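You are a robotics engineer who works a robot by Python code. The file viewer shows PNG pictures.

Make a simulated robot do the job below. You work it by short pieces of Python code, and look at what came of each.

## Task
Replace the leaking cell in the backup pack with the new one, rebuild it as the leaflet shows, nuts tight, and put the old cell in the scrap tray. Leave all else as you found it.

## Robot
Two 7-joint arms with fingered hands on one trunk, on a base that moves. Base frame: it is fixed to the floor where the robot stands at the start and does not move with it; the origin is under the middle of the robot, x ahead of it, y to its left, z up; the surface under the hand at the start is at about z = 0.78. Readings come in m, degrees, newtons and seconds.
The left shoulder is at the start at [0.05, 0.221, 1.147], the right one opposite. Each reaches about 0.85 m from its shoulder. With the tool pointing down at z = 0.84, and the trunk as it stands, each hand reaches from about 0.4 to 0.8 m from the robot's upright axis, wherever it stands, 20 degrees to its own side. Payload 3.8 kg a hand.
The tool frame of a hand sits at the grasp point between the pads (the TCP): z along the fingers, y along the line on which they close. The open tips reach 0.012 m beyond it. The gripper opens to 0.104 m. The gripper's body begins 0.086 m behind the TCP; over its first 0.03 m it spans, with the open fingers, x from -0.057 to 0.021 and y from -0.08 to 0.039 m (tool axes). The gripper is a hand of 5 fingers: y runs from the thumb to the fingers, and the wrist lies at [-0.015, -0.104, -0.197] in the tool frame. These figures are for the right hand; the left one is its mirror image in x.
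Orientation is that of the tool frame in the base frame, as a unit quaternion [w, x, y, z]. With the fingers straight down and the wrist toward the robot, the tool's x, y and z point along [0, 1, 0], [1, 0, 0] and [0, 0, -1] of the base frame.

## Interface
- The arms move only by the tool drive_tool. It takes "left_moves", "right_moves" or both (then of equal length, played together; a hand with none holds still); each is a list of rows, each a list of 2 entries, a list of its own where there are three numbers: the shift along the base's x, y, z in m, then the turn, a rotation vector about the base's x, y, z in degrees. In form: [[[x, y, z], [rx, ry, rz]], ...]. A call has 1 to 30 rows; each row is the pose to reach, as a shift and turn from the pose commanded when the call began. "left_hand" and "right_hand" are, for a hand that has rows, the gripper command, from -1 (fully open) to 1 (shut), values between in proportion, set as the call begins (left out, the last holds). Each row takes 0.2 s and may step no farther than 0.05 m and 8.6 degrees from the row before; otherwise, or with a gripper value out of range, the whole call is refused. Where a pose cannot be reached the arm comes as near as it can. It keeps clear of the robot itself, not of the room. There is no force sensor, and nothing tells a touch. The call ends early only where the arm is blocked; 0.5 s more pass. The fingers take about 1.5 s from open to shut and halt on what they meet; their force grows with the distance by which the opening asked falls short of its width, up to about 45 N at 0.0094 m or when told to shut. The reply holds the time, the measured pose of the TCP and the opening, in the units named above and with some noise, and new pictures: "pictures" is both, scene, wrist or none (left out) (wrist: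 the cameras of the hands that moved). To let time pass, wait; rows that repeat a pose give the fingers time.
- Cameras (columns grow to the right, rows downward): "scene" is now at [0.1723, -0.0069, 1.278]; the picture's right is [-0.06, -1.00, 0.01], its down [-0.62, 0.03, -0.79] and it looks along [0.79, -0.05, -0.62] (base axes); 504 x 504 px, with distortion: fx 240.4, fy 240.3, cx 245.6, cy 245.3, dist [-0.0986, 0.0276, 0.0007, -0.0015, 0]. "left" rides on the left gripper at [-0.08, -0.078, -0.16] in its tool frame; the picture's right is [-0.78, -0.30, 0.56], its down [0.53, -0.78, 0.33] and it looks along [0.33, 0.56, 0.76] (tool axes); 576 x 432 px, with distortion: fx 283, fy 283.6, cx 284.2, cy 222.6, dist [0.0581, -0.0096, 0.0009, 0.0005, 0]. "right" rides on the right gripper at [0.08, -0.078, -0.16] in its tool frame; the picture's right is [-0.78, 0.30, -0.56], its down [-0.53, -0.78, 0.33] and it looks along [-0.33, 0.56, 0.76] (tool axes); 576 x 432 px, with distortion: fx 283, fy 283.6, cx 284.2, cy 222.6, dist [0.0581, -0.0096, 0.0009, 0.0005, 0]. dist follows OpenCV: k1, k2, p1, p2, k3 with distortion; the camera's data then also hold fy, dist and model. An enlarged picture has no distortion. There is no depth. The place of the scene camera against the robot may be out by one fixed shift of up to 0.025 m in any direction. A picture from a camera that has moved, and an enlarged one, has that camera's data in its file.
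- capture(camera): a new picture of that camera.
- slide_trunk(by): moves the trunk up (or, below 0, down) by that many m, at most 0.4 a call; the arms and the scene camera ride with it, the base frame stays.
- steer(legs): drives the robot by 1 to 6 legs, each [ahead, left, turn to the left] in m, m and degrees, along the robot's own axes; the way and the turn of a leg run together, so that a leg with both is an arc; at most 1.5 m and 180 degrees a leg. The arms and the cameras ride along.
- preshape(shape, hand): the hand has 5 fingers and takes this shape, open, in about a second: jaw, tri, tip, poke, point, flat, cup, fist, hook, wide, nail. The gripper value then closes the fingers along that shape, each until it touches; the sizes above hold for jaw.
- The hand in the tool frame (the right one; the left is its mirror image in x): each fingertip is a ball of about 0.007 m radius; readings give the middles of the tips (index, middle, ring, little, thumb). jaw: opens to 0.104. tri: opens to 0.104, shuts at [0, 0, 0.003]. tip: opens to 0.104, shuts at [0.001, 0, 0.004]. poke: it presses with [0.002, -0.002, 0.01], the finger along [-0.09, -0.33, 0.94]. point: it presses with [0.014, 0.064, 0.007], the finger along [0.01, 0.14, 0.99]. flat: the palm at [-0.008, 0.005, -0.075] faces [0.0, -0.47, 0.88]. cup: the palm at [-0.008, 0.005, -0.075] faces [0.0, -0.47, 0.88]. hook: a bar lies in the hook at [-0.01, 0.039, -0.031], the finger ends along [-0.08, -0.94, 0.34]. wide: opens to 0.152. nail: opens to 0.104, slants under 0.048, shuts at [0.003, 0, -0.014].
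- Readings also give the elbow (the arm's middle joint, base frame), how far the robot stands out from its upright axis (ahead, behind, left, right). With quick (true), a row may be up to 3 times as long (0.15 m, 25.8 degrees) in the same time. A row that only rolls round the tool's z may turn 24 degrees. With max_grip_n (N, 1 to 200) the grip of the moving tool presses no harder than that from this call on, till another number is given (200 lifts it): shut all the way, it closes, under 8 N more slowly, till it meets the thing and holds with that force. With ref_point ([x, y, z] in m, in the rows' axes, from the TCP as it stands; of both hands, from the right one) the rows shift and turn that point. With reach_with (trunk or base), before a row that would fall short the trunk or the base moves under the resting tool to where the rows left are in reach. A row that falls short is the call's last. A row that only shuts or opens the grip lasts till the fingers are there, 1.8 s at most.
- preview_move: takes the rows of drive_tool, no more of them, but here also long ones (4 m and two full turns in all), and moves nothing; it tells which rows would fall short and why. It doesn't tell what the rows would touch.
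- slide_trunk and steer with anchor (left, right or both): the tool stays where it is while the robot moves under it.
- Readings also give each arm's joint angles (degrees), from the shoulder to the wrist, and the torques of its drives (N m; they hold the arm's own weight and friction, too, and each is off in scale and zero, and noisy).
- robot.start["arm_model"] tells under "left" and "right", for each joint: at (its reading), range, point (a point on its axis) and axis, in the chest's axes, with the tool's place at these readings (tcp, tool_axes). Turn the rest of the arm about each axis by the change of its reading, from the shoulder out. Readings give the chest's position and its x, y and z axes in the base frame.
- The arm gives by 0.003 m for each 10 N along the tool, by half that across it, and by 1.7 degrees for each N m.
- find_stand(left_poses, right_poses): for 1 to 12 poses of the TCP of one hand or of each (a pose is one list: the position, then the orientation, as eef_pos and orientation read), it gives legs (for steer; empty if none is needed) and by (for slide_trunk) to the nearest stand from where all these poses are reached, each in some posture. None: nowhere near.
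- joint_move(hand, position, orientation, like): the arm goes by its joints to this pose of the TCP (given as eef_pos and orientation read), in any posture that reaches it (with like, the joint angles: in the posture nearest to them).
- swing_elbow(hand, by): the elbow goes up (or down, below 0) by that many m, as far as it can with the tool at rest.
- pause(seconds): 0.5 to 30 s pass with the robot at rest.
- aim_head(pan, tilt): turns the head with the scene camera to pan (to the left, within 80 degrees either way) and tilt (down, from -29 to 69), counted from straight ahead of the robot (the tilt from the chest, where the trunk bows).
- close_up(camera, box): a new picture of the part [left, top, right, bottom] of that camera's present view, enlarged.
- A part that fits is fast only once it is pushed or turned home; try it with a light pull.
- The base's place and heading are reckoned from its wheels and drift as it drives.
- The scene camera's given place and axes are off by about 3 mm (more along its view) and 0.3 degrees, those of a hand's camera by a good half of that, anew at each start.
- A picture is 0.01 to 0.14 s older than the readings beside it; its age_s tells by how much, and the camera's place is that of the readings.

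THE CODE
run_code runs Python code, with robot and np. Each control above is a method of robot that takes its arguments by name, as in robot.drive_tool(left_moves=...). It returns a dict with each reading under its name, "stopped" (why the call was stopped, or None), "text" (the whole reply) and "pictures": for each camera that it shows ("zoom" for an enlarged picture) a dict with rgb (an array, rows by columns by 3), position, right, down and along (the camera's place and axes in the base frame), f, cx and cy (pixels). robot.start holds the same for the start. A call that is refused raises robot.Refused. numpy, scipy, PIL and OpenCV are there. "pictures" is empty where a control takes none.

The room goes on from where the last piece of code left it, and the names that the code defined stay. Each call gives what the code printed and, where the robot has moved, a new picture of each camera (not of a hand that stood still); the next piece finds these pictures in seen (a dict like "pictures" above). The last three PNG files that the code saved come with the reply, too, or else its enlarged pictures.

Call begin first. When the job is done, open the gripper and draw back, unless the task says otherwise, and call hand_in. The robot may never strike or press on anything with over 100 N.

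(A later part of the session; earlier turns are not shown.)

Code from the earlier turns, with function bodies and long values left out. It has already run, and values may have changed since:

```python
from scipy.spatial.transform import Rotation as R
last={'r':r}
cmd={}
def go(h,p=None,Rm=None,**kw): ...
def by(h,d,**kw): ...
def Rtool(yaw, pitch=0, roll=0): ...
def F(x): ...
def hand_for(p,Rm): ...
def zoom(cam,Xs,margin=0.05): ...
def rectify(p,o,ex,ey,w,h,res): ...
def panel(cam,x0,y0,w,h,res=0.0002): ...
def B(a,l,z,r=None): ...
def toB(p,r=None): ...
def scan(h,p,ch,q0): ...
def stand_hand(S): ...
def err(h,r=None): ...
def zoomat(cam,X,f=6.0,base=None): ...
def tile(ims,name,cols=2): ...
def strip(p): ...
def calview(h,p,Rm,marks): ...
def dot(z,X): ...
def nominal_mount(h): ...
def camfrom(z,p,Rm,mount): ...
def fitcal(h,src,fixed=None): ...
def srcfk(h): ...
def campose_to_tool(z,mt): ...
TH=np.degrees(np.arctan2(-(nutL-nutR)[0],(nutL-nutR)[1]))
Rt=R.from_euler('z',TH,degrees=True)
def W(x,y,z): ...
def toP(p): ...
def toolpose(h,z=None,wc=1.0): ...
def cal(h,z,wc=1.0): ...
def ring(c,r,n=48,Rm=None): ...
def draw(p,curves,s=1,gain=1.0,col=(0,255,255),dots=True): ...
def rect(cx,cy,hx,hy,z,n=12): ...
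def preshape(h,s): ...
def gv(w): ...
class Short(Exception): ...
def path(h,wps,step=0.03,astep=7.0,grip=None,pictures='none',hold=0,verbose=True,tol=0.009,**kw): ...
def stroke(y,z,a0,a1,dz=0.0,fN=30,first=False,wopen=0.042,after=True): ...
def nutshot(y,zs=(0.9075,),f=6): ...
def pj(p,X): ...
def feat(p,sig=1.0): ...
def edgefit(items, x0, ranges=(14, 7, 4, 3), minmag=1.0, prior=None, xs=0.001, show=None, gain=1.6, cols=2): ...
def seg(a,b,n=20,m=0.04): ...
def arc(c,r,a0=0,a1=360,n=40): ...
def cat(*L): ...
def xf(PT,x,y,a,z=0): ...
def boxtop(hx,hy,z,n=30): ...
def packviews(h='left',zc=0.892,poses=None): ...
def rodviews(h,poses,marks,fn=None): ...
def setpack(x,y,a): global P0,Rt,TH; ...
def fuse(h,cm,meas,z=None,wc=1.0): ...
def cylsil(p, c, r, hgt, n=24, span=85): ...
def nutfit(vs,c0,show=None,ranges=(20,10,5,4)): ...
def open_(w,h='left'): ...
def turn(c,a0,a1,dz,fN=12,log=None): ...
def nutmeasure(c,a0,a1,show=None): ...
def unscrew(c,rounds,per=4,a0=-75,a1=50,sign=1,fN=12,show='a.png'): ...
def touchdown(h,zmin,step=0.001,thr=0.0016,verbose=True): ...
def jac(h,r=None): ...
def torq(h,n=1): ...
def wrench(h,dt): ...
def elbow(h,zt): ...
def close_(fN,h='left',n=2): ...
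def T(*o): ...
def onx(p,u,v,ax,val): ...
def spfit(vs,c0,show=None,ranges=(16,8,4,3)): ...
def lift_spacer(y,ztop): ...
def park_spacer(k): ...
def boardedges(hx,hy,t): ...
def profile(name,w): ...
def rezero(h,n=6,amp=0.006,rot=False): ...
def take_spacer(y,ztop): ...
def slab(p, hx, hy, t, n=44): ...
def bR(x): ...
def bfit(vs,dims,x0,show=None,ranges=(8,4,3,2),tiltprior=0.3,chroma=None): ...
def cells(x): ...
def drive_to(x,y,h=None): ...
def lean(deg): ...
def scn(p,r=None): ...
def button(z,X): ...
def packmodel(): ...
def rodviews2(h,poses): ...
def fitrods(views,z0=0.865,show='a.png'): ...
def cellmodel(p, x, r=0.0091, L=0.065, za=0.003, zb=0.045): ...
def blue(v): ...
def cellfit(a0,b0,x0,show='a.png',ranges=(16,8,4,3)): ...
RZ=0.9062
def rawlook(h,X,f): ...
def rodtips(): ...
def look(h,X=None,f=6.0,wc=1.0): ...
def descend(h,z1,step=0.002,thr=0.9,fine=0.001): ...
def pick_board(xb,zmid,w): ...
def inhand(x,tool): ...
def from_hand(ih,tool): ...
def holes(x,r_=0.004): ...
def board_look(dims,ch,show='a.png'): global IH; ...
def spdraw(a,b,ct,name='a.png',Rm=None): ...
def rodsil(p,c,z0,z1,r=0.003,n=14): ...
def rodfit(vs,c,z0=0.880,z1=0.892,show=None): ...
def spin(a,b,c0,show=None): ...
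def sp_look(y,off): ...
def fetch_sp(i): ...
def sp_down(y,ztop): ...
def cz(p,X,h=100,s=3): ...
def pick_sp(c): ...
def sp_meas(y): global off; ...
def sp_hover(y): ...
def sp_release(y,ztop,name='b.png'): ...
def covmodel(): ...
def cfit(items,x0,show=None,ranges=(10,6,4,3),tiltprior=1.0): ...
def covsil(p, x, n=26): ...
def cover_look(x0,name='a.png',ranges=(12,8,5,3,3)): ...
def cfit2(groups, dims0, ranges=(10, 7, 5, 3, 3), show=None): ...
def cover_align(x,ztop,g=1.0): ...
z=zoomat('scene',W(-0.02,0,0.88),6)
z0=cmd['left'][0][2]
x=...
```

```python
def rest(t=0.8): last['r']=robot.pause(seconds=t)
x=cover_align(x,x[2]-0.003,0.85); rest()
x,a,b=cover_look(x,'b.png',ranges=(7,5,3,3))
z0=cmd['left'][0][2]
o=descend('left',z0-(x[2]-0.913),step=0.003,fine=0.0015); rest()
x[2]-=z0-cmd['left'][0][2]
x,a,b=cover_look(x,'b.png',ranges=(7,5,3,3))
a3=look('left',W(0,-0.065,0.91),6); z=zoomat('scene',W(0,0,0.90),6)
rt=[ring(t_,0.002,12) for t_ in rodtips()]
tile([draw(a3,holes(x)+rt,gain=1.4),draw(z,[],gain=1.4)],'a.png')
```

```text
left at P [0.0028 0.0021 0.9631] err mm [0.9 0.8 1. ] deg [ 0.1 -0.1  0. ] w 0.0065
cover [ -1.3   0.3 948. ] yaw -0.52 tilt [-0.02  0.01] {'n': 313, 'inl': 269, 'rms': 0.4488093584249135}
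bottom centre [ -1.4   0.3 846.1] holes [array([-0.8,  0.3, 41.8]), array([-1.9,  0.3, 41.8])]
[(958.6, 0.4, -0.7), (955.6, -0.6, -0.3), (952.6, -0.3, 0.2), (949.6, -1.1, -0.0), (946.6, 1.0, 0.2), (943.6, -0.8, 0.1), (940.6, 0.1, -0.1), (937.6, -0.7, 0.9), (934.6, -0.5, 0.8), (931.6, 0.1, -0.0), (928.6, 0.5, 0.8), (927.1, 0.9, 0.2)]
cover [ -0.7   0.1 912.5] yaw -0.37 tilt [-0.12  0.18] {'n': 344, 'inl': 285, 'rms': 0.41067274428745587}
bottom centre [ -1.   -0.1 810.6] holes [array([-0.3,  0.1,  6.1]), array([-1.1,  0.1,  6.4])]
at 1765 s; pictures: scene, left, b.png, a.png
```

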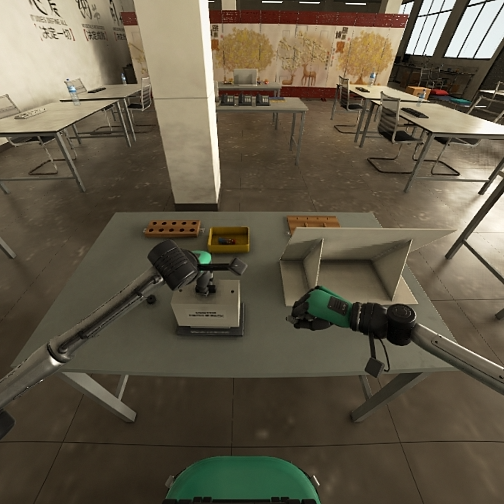

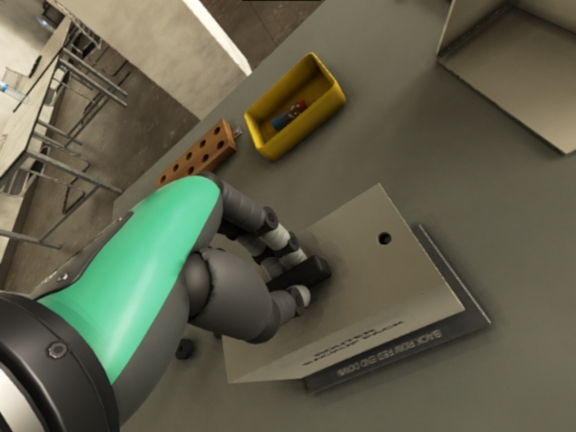

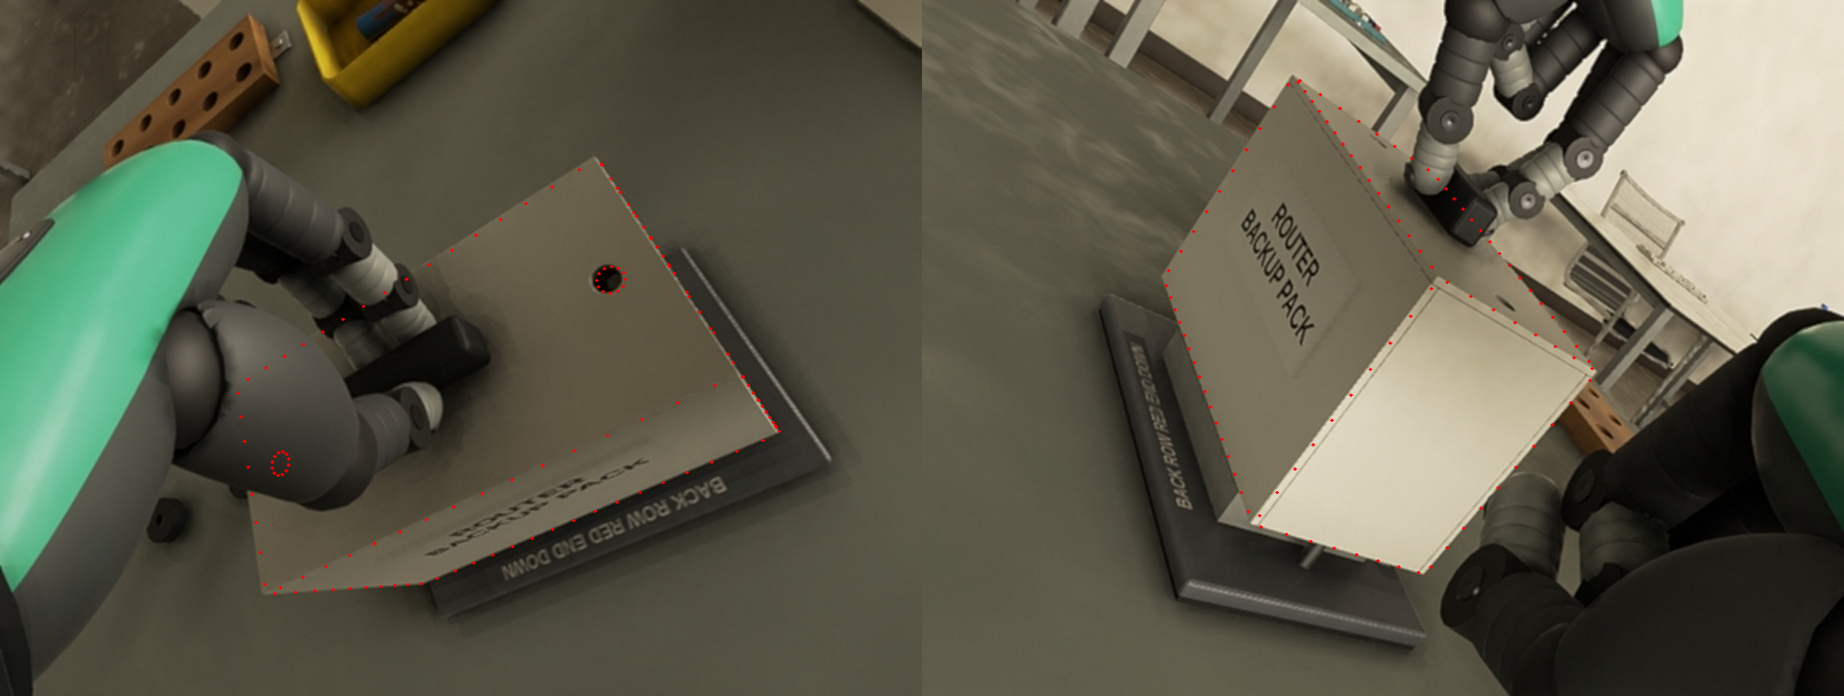

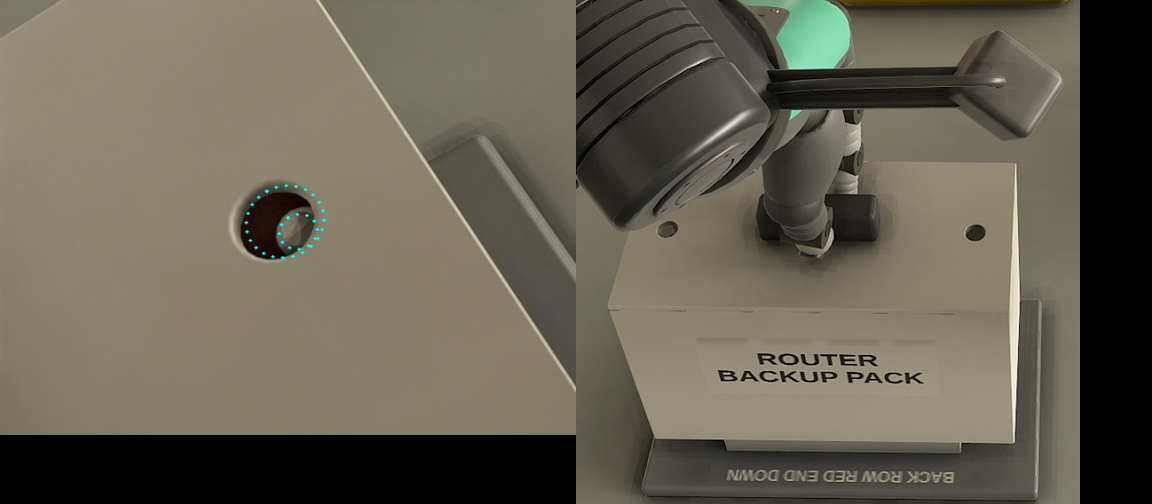

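```python
by('left',Rt.apply([0.0003,-0.0008,0]),verbose=False); rest()
z0=cmd['left'][0][2]
o=descend('left',z0-0.011,step=0.0015,fine=0.0005); rest()
x[2]-=z0-cmd['left'][0][2]
x,a,b=cover_look(x,'b.png',ranges=(7,5,3,3))
a3=look('left',W(0,-0.065,0.905),6); z=zoomat('scene',W(0,0,0.90),6)
tile([draw(a3,holes(x)+rt,gain=1.4),draw(z,[],gain=1.4)],'a.png')
```

```text
[(925.1, 0.5, 0.0), (923.6, -0.2, -0.0), (922.1, 0.0, 0.2), (920.6, 1.1, -1.2), (919.1, 0.1, 0.2), (917.6, 0.5, -0.9), (916.1, 1.0, -1.2)]
cover [ -0.3   0.  900.8] yaw -0.49 tilt [0.43 0.65] {'n': 355, 'inl': 283, 'rms': 0.5116003375666206}
bottom centre [ -1.5   0.8 798.9] holes [array([ 0.2, -0. , -4.9]), array([-0.9,  0. , -5.9])]
at 1774 s; pictures: scene, left, b.png, a.png
```

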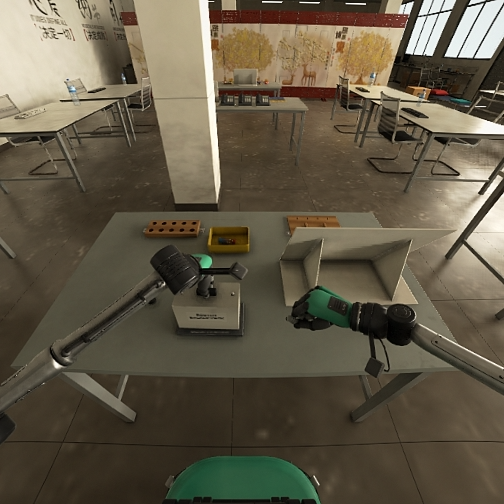

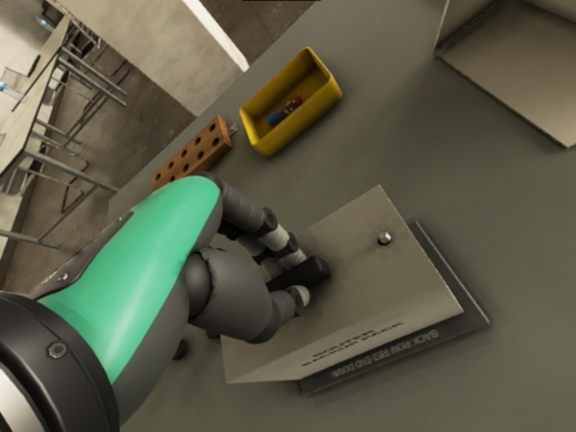

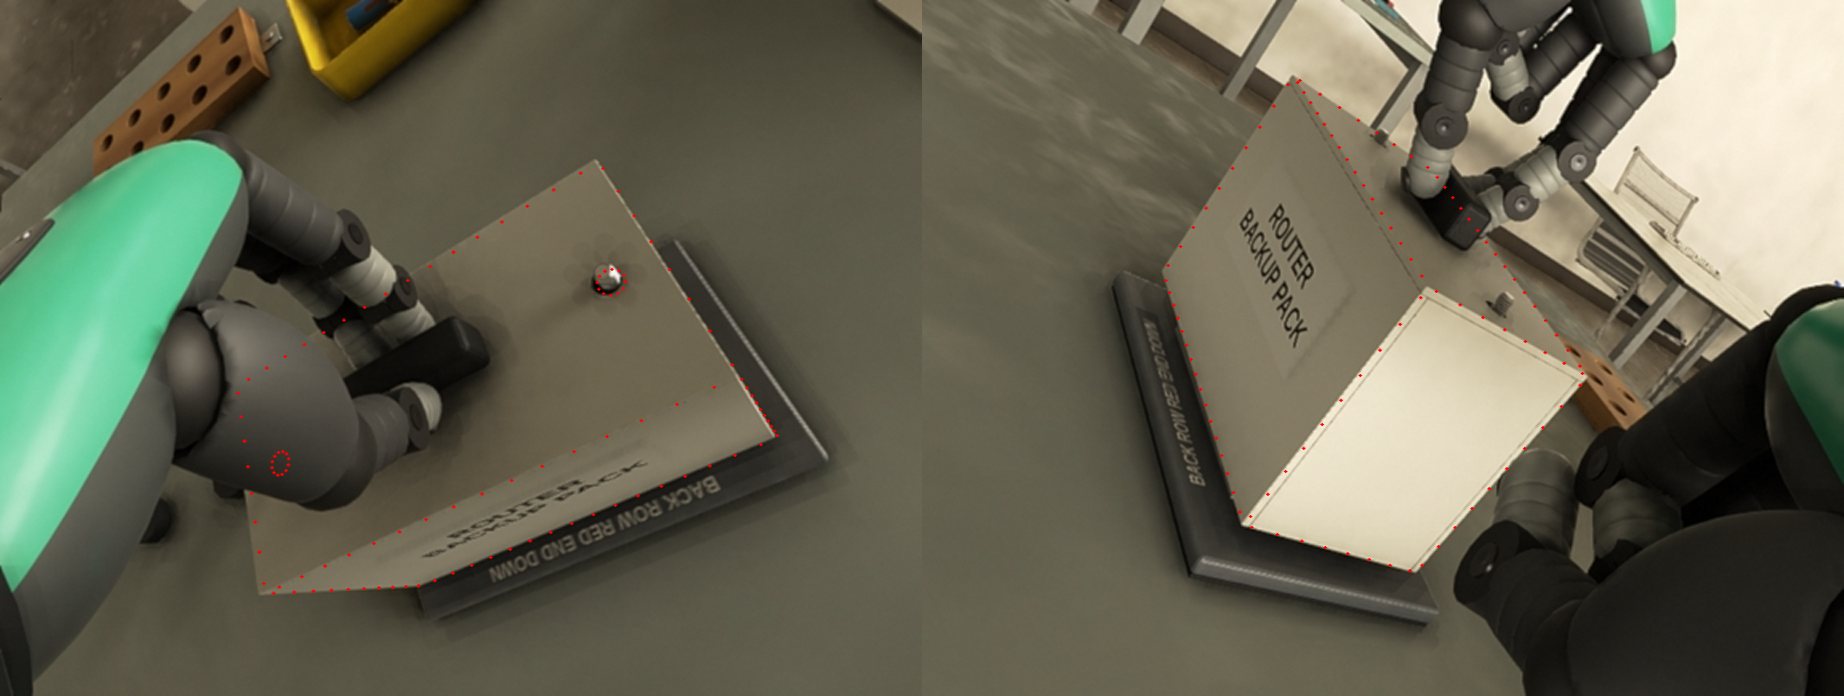

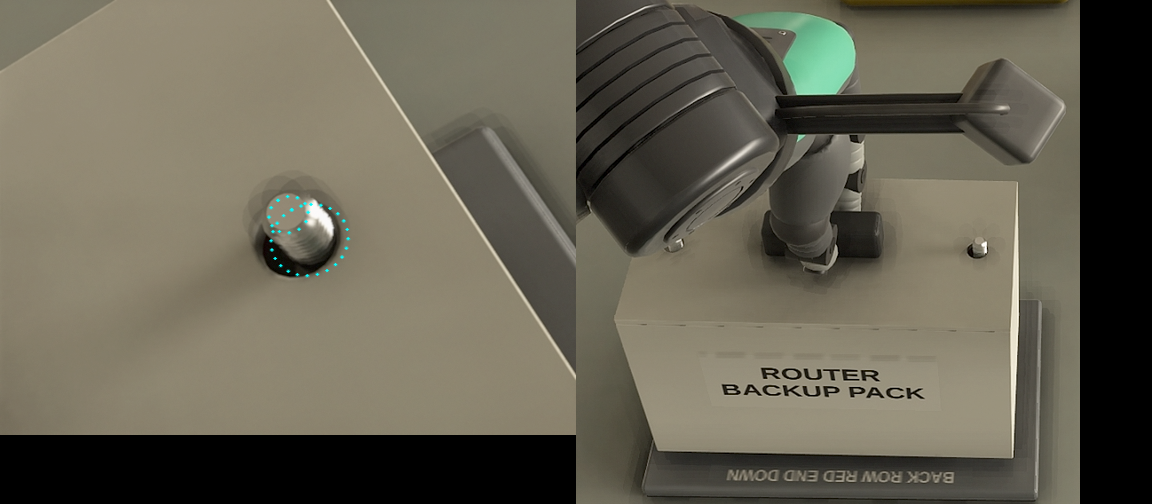

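```python
by('left',Rt.apply([0.0006,-0.0005,0]),verbose=False); rest()
z0=cmd['left'][0][2]
o=descend('left',z0-0.0105,step=0.001,fine=0.0005); rest()
x[2]-=z0-cmd['left'][0][2]
x,a,b=cover_look(x,'b.png',ranges=(7,5,3,3))
```

```text
force stop
[(914.6, -0.6, -0.7), (913.6, 0.5, -0.8), (912.6, 0.7, -0.9), (911.6, -0.7, -0.1), (910.6, -0.8, -1.0), (909.6, -0.2, -0.8), (908.6, -0.9, -1.1), (907.6, 0.2, -0.2), (906.6, 0.9, -2.3), (905.6, 1.8, -5.4)]
cover [ -0.2   0.1 893. ] yaw -1.26 tilt [0.01 0.11] {'n': 328, 'inl': 259, 'rms': 0.4252708721680061}
bottom centre [ -0.4   0.1 791.1] holes [array([  1.2,   0.1, -13.2]), array([ -1.6,   0.1, -13.3])]
at 1783 s; pictures: scene, left, b.png
```

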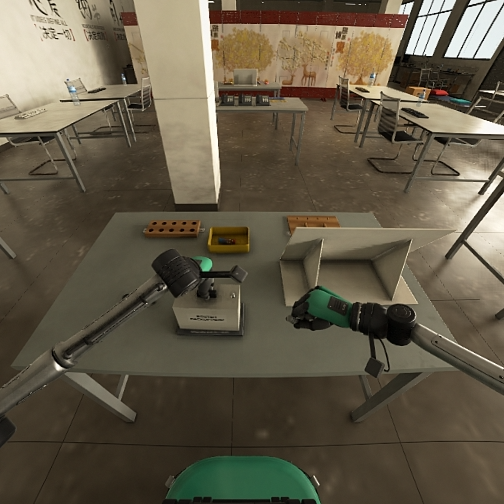

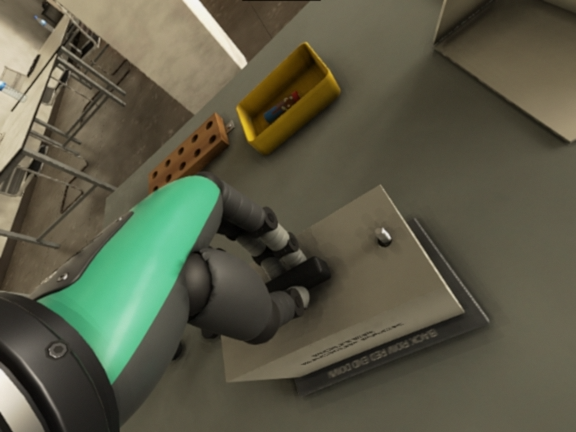

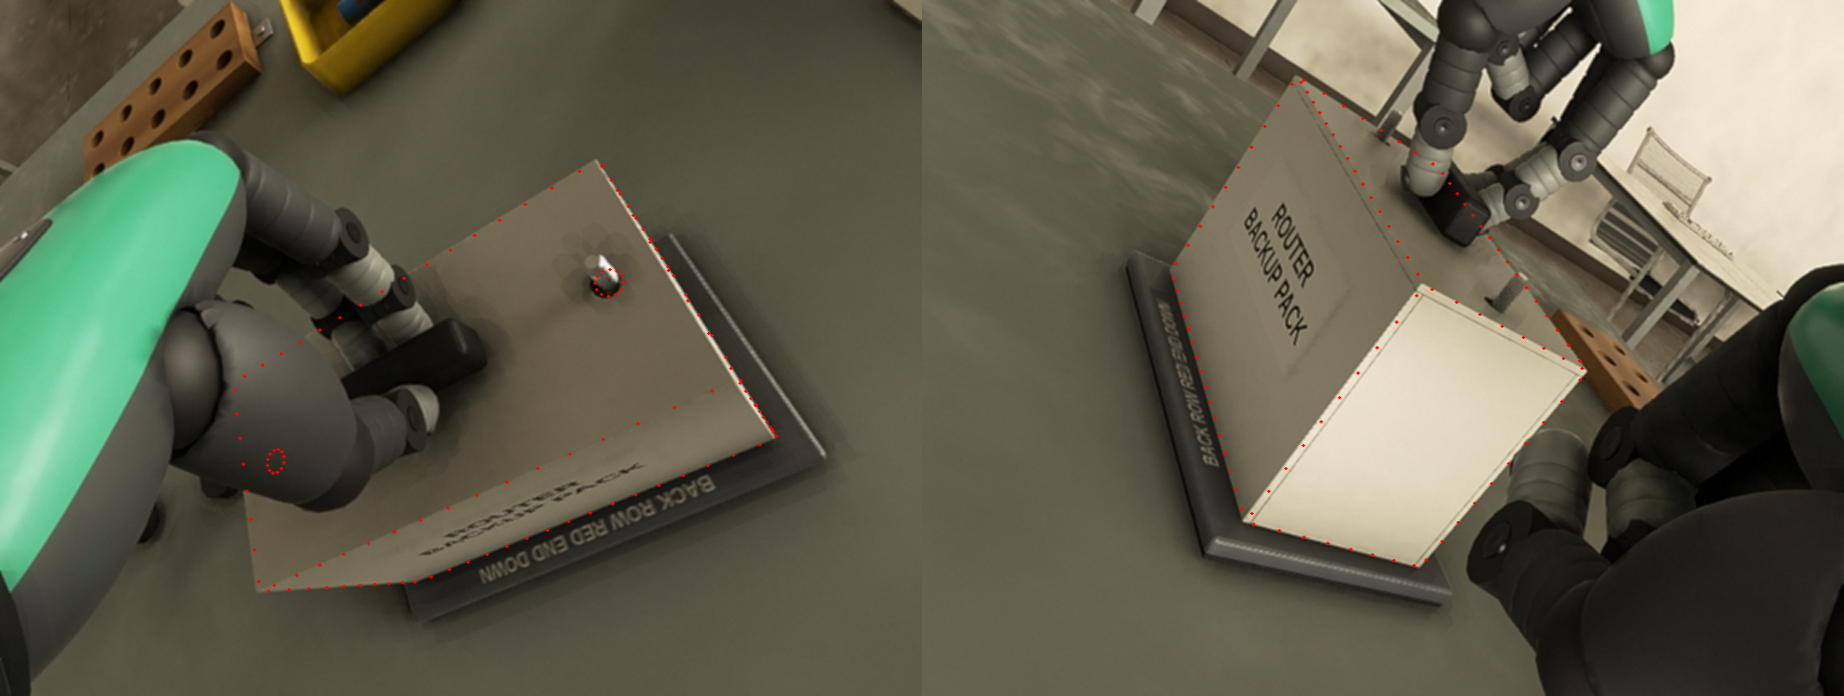

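```python
by('left',[0,0,0.0045],step=0.001,verbose=False); rest()
x[2]+=0.003
x,a,b=cover_look(x,'b.png',ranges=(7,5,3,3))
x=cover_align(x,x[2],0.9); rest()
x,a,b=cover_look(x,'b.png',ranges=(7,5,3,3))
a3=look('left',W(0,-0.065,0.90),6); z=zoomat('scene',W(0,0,0.90),6)
tile([draw(a3,holes(x)+rt,gain=1.4),draw(z,[],gain=1.4)],'a.png')
```

```text
cover [ -0.1  -0.2 895.7] yaw -0.84 tilt [-0.09  0.1 ] {'n': 342, 'inl': 277, 'rms': 0.5310705961456306}
bottom centre [ -0.3  -0.3 793.8] holes [array([  0.8,  -0.2, -10.6]), array([ -1.1,  -0.2, -10.4])]
left at P [0.0028 0.0007 0.9107] err mm [-0.1  0.6  0.6] deg [-0.1  0.1 -0.3] w 0.007
cover [ -0.   -0.2 895.7] yaw -0.84 tilt [-0.06  0.09] {'n': 320, 'inl': 238, 'rms': 0.4723953441673155}
bottom centre [ -0.2  -0.4 793.8] holes [array([  0.9,  -0.2, -10.5]), array([ -1. ,  -0.2, -10.4])]
at 1786 s; pictures: scene, left, b.png, a.png
```

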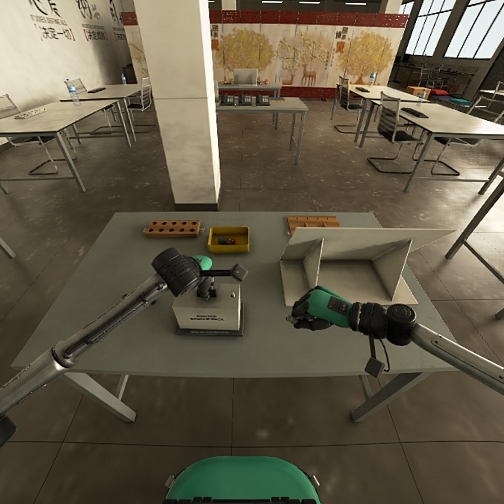

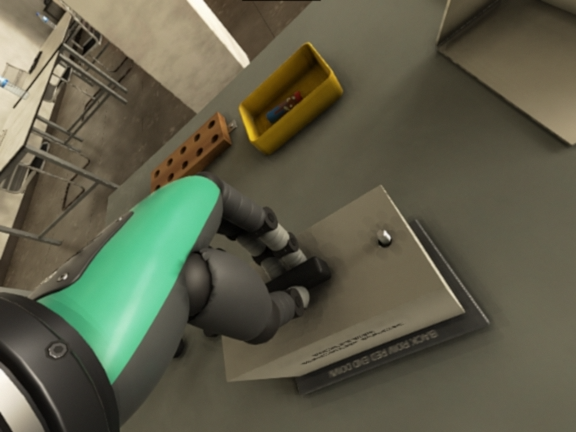

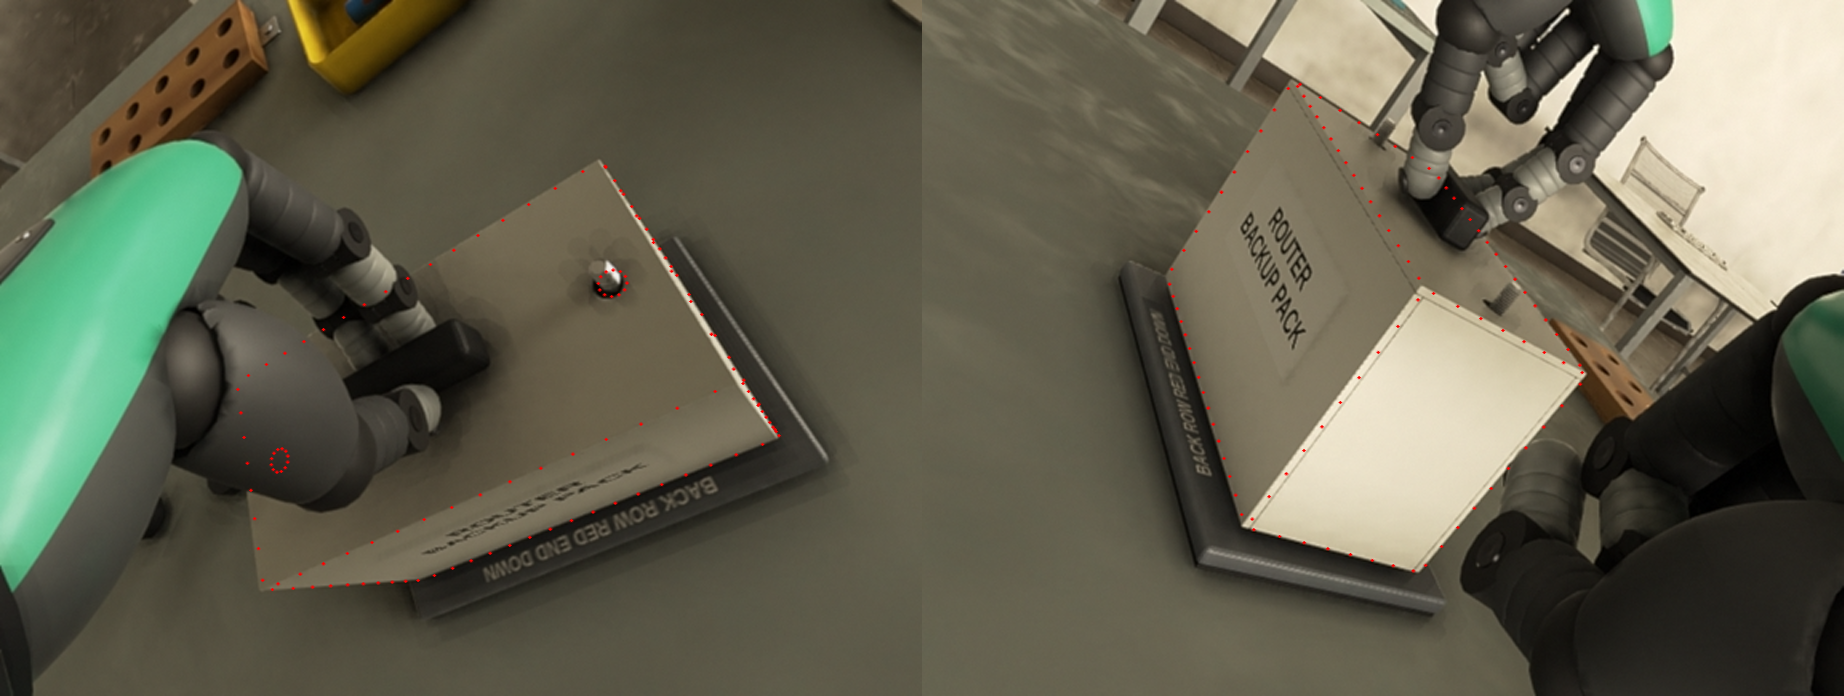

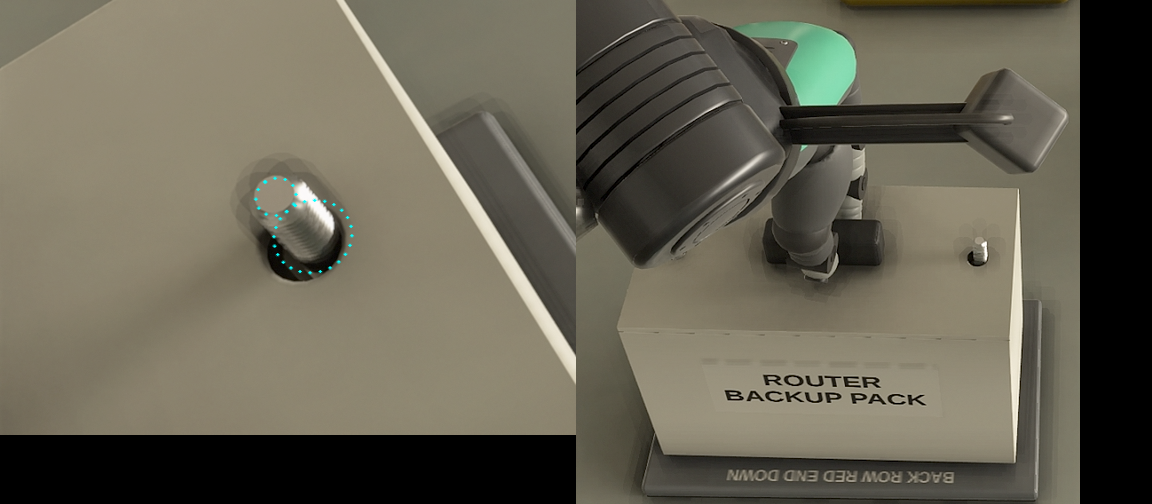

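```python
go('left',cmd['left'][0]+Rt.apply([0.0002,-0.0007,0.002]),R.from_euler('z',1.0,degrees=True)*cmd['left'][1],step=0.001,hold=1); rest()
x[2]+=0.002
x,a,b=cover_look(x,'b.png',ranges=(7,5,3,3))
a3=look('left',W(0,-0.065,0.90),6); b3=look('right',W(0,0.065,0.90),6); b4=look('right',W(0,-0.065,0.90),6)
tile([draw(v,[],gain=1.4) for v in (a3,b3,b4)],'a.png',3)
```

```text
left at P [ 0.0035 -0.0001  0.9125] err mm [0.4 0.4 0.4] deg [-0.   0.2 -0.1] w 0.007
cover [  0.2  -1.1 897. ] yaw 0.31 tilt [0.04 0.05] {'n': 342, 'inl': 282, 'rms': 0.5630858003778532}
bottom centre [  0.1  -1.  795.1] holes [array([-0.2, -1.1, -9.2]), array([ 0.5, -1.1, -9.3])]
at 1788 s; pictures: scene, b.png, a.png
```

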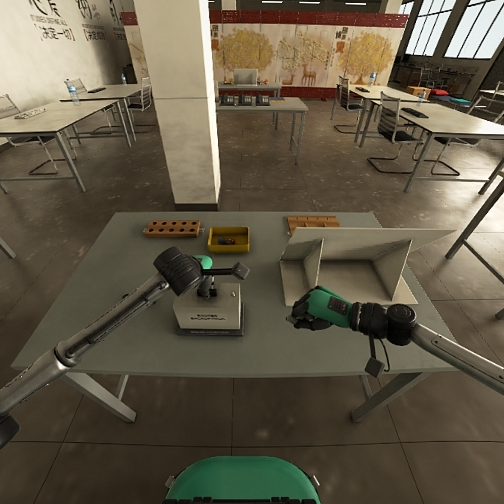

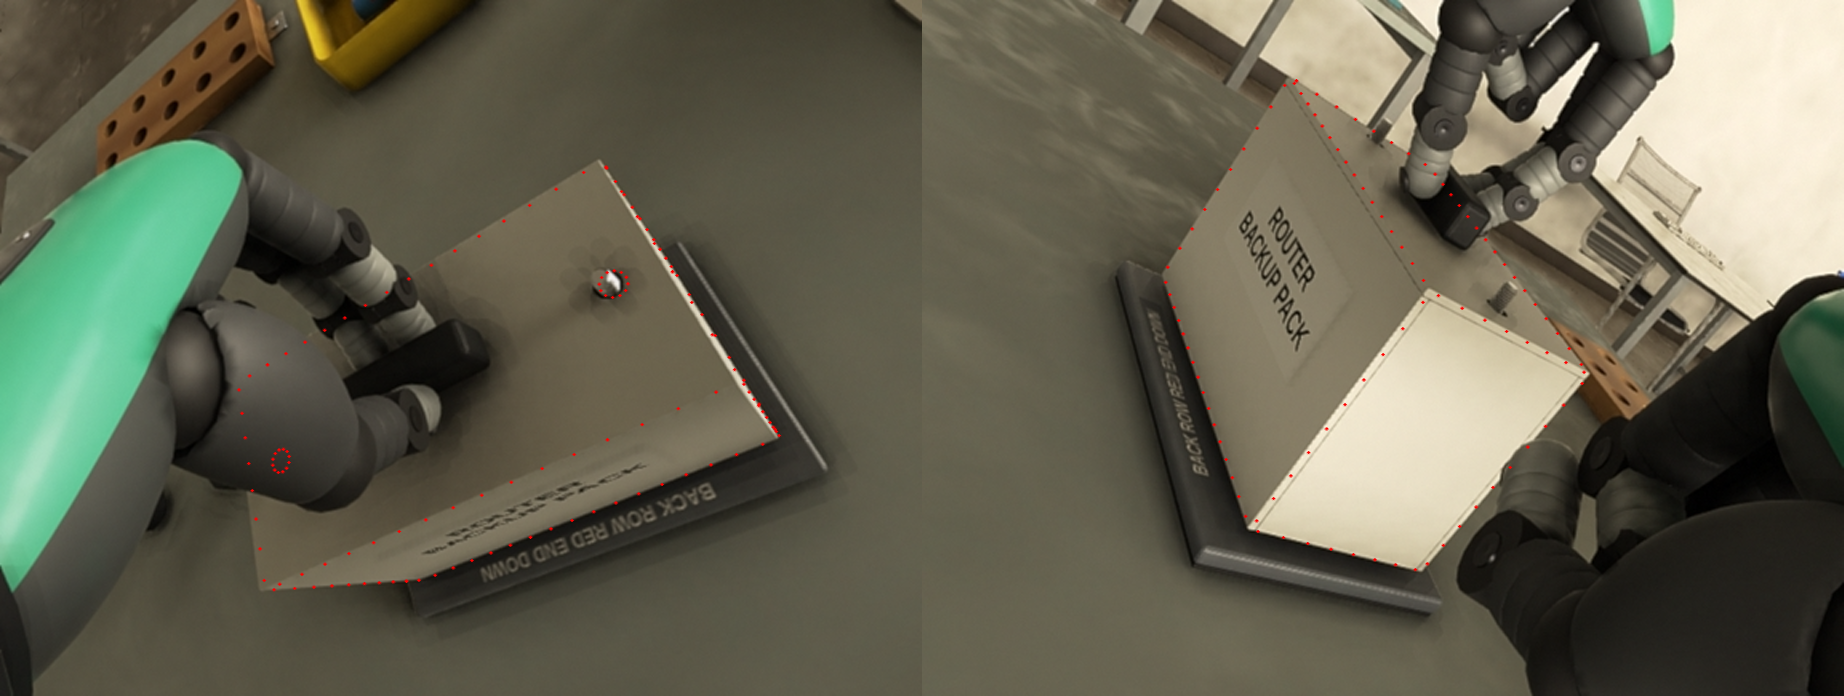

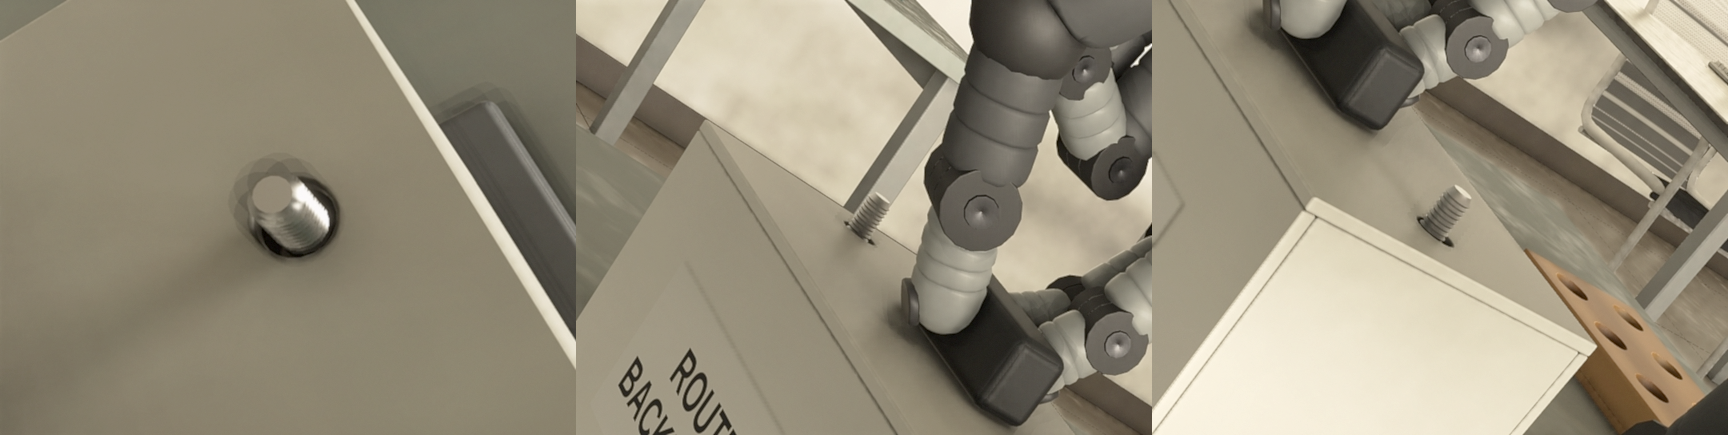

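```python
z0=cmd['left'][0][2]
o=descend('left',0.9045,step=0.001,fine=0.0005); rest()
x[2]=0.8928
x,a,b=cover_look(x,'b.png',ranges=(7,5,3,3))
by('left',[0,0,0.001],verbose=False)
open_(0.036); open_(0.036)
go('left',W(0,0,0.96),Rtool(TH),step=0.008,astep=1)
a=look('left',W(-0.01,-0.005,0.87),1.7); b=look('right',W(0,-0.02,0.845),2.1)
x=cfit([(v,covsil(v,x,36)) for v in (a,b)],x,'b.png',ranges=(7,5,3,3),tiltprior=0.05)
a3=look('left',W(0,-0.065,0.90),6); b3=look('right',W(0,0.065,0.90),6); b4=look('right',W(0,-0.065,0.90),6)
tile([draw(v,rt,gain=1.4) for v in (a3,b3,b4)],'a.png',3)
```

```text
force stop
[(910.6, 1.1, -0.2), (909.6, -0.5, 0.0), (908.6, -0.3, -1.1), (907.6, 0.1, -0.2), (906.6, 1.2, -2.0), (905.6, 2.0, -4.4)]
cover [ -0.2  -1.4 893. ] yaw 0.41 tilt [0.03 0.06] {'n': 335, 'inl': 293, 'rms': 0.4217176148492564}
bottom centre [ -0.4  -1.4 791.1] holes [array([ -0.7,  -1.4, -13.2]), array([  0.2,  -1.4, -13.3])]
left at P [-0.0001 -0.0009  0.9596] err mm [-0.1 -0.9 -0.4] deg [-0.  -0.  -0.1] w 0.0334
cover [ -1.1  -1.5 892.7] yaw 0.49 tilt [-0.02  0.05] {'n': 309, 'inl': 253, 'rms': 0.4733160809862235}
at 1798 s; pictures: scene, left, b.png, a.png
```

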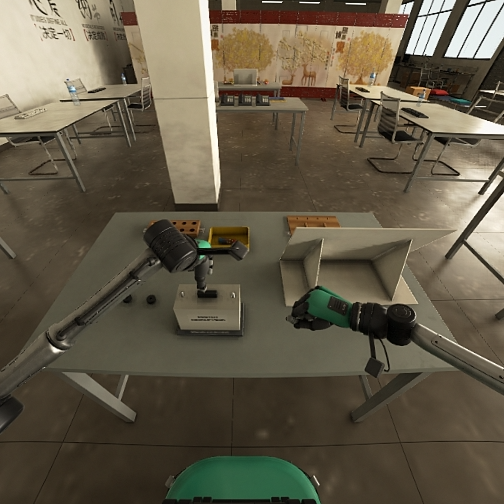

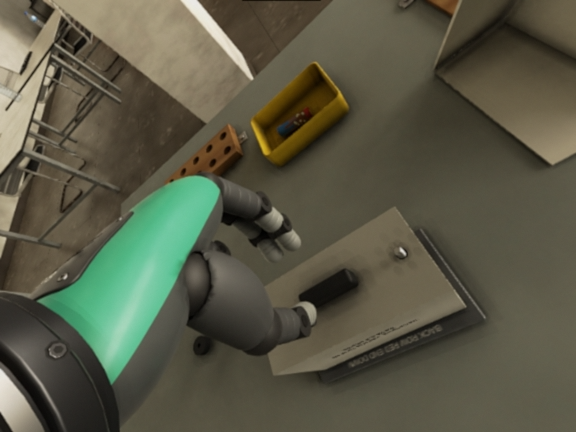

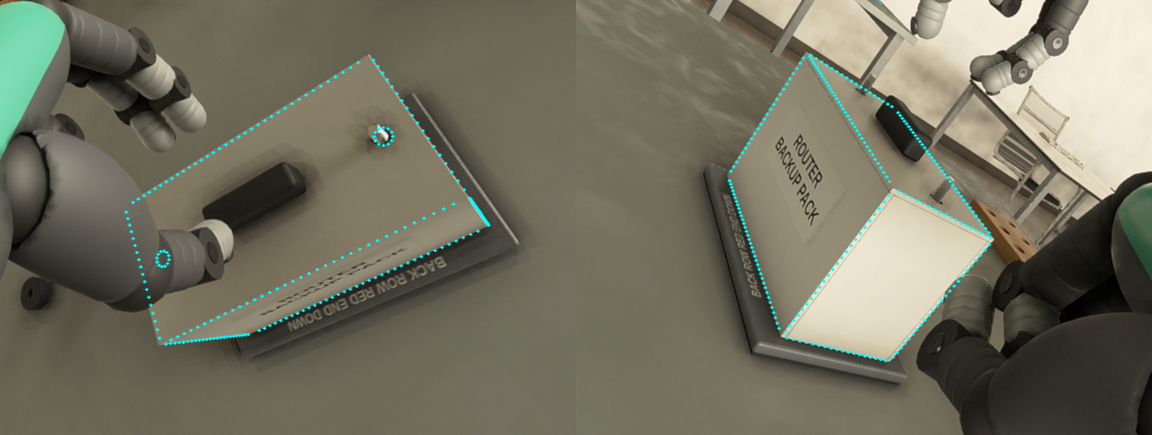

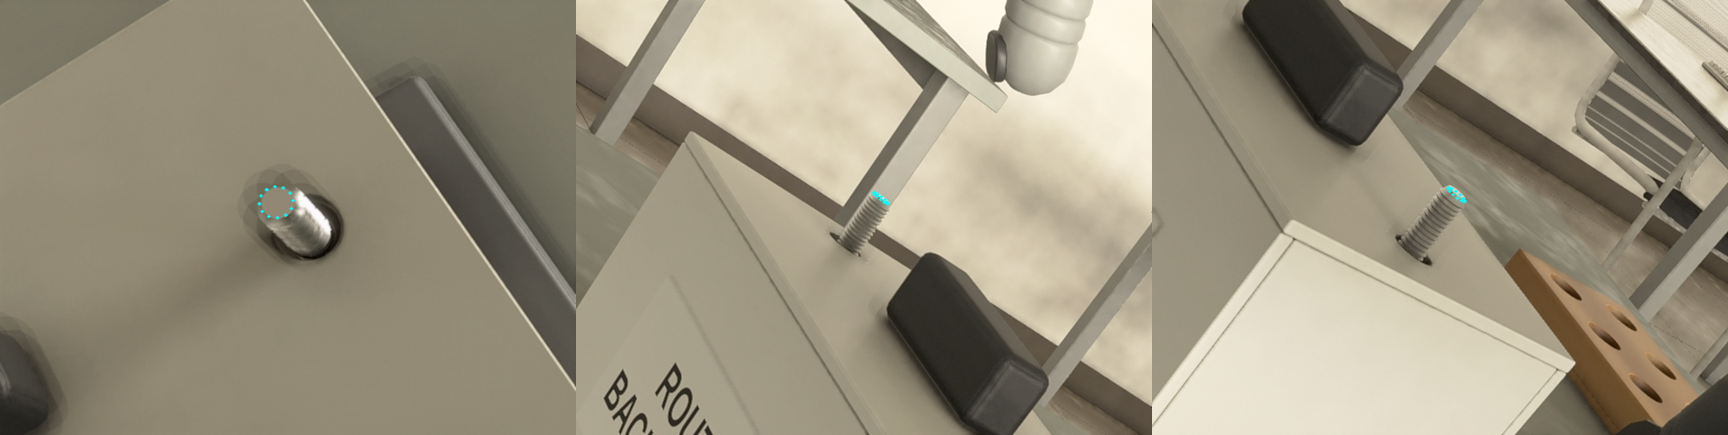

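```python
NB=W(0.059,0.1922,0.7948); NA=W(0.0599,0.2689,0.7948)
def see_nut(N):
    go('left',np.r_[N[:2],0.96],Rtool(TH),grip=gv(0.042),verbose=False)
    elbow('left',1.15)
    go('left',np.r_[N[:2],0.83],Rtool(TH+35),step=0.02,hold=1,verbose=False); v1=look('left',N,5)
    go('left',np.r_[N[:2],0.822],Rtool(TH-35),step=0.02,hold=1,verbose=False); v2=look('left',N,5)
    go('left',np.r_[N[:2],0.815],Rtool(TH),step=0.02,hold=1,verbose=False); v3=look('left',N,5)
    x,info=nutfit([v1,v2,v3],N,'a.png'); print(np.round(toP(x)*1e3,1),info); return x
nb=see_nut(NB)
```

```text
[ 58.  191.9 795. ] {'n': 66, 'inl': 27, 'rms': 0.5326558725529555}
at 1806 s; pictures: scene, left, a.png
```

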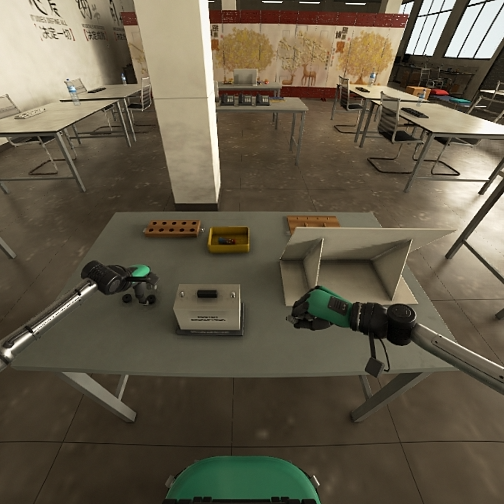

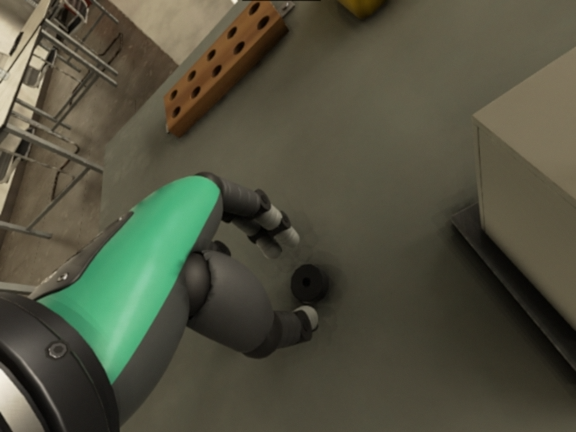

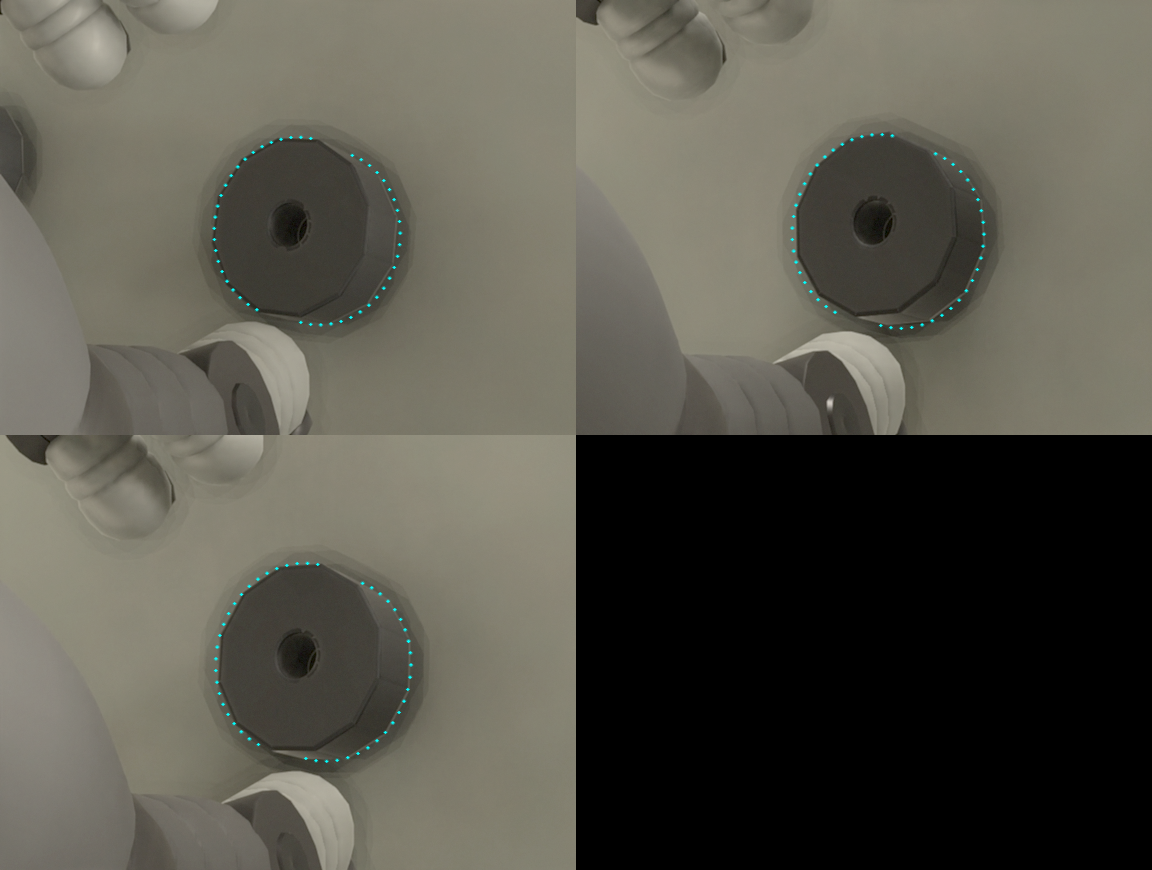

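```python
def pick_nut(c):
    go('left',np.r_[c[:2],0.812],Rtool(TH),step=0.01,verbose=False); rezero('left',6)
    go('left',np.r_[c[:2],0.7938],step=0.004,hold=1)
    r=close_(8); print(r['left_width'],np.round(np.array(r['left_fingertips'])[[0,1,4]]*1e3,1).tolist(),np.round(err('left')*1e3,1))
    r=by('left',[0,0,0.012],step=0.003,verbose=False)
    go('left',np.r_[c[:2],0.95],step=0.02,verbose=False); print(last['r']['left_width'])
pick_nut(nb+Rt.apply([0.0003,0,0]))
go('left',W(0,-0.065,0.95),step=0.02,verbose=False); rezero('left',6)
go('left',W(0,-0.065,0.928),step=0.005,hold=1)
def nut_draw(a,b,ct,y,name='a.png',Rn=None):
    Rn=Rn or R.identity(); zz=Rn.apply([0,0,1.])
    L=[ring(ct,0.0138,36,Rn),ring(ct,0.0035,16,Rn),ring(ct-0.010*zz,0.0138,36,Rn),ring(ct-0.015*zz,0.008,24,Rn)]
    tile([draw(v,L+[rodsil(v,W(0,y,RZ),0.893,RZ,0.0028,8)[0],ring(W(0,y,RZ),0.002,10)],gain=1.7,s=1.5) for v in (a,b)],name)
c=cmd['left'][0]
a=look('left',c+[0,0,-0.008],6); b=look('right',c+[0,0,-0.014],6)
nut_draw(a,b,c+[0,0,0.0012],-0.065)
```

```text
rezero left [ 0.11  0.52 -0.13] [-0.24  0.01 -0.09] sd [0.63 0.26 0.51]
left at P [0.059  0.1915 0.7944] err mm [ 0.6 -0.4  0.6] deg [-0.3  0.  -0.1] w 0.039
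0.0179 [[-8.7, 13.9, 3.9], [9.0, 15.8, 3.3], [-0.3, -19.7, 2.6]] [ 0.6 -0.3  0.2]
0.0177
rezero left [-0.13 -0.33  0.23] [-0.19  0.01 -0.06] sd [0.57 0.72 0.43]
left at P [-0.0005 -0.0659  0.928 ] err mm [-0.6 -0.8 -0. ] deg [-0.2  0.  -0.1] w 0.0174
at 1825 s; pictures: scene, left, a.png
```

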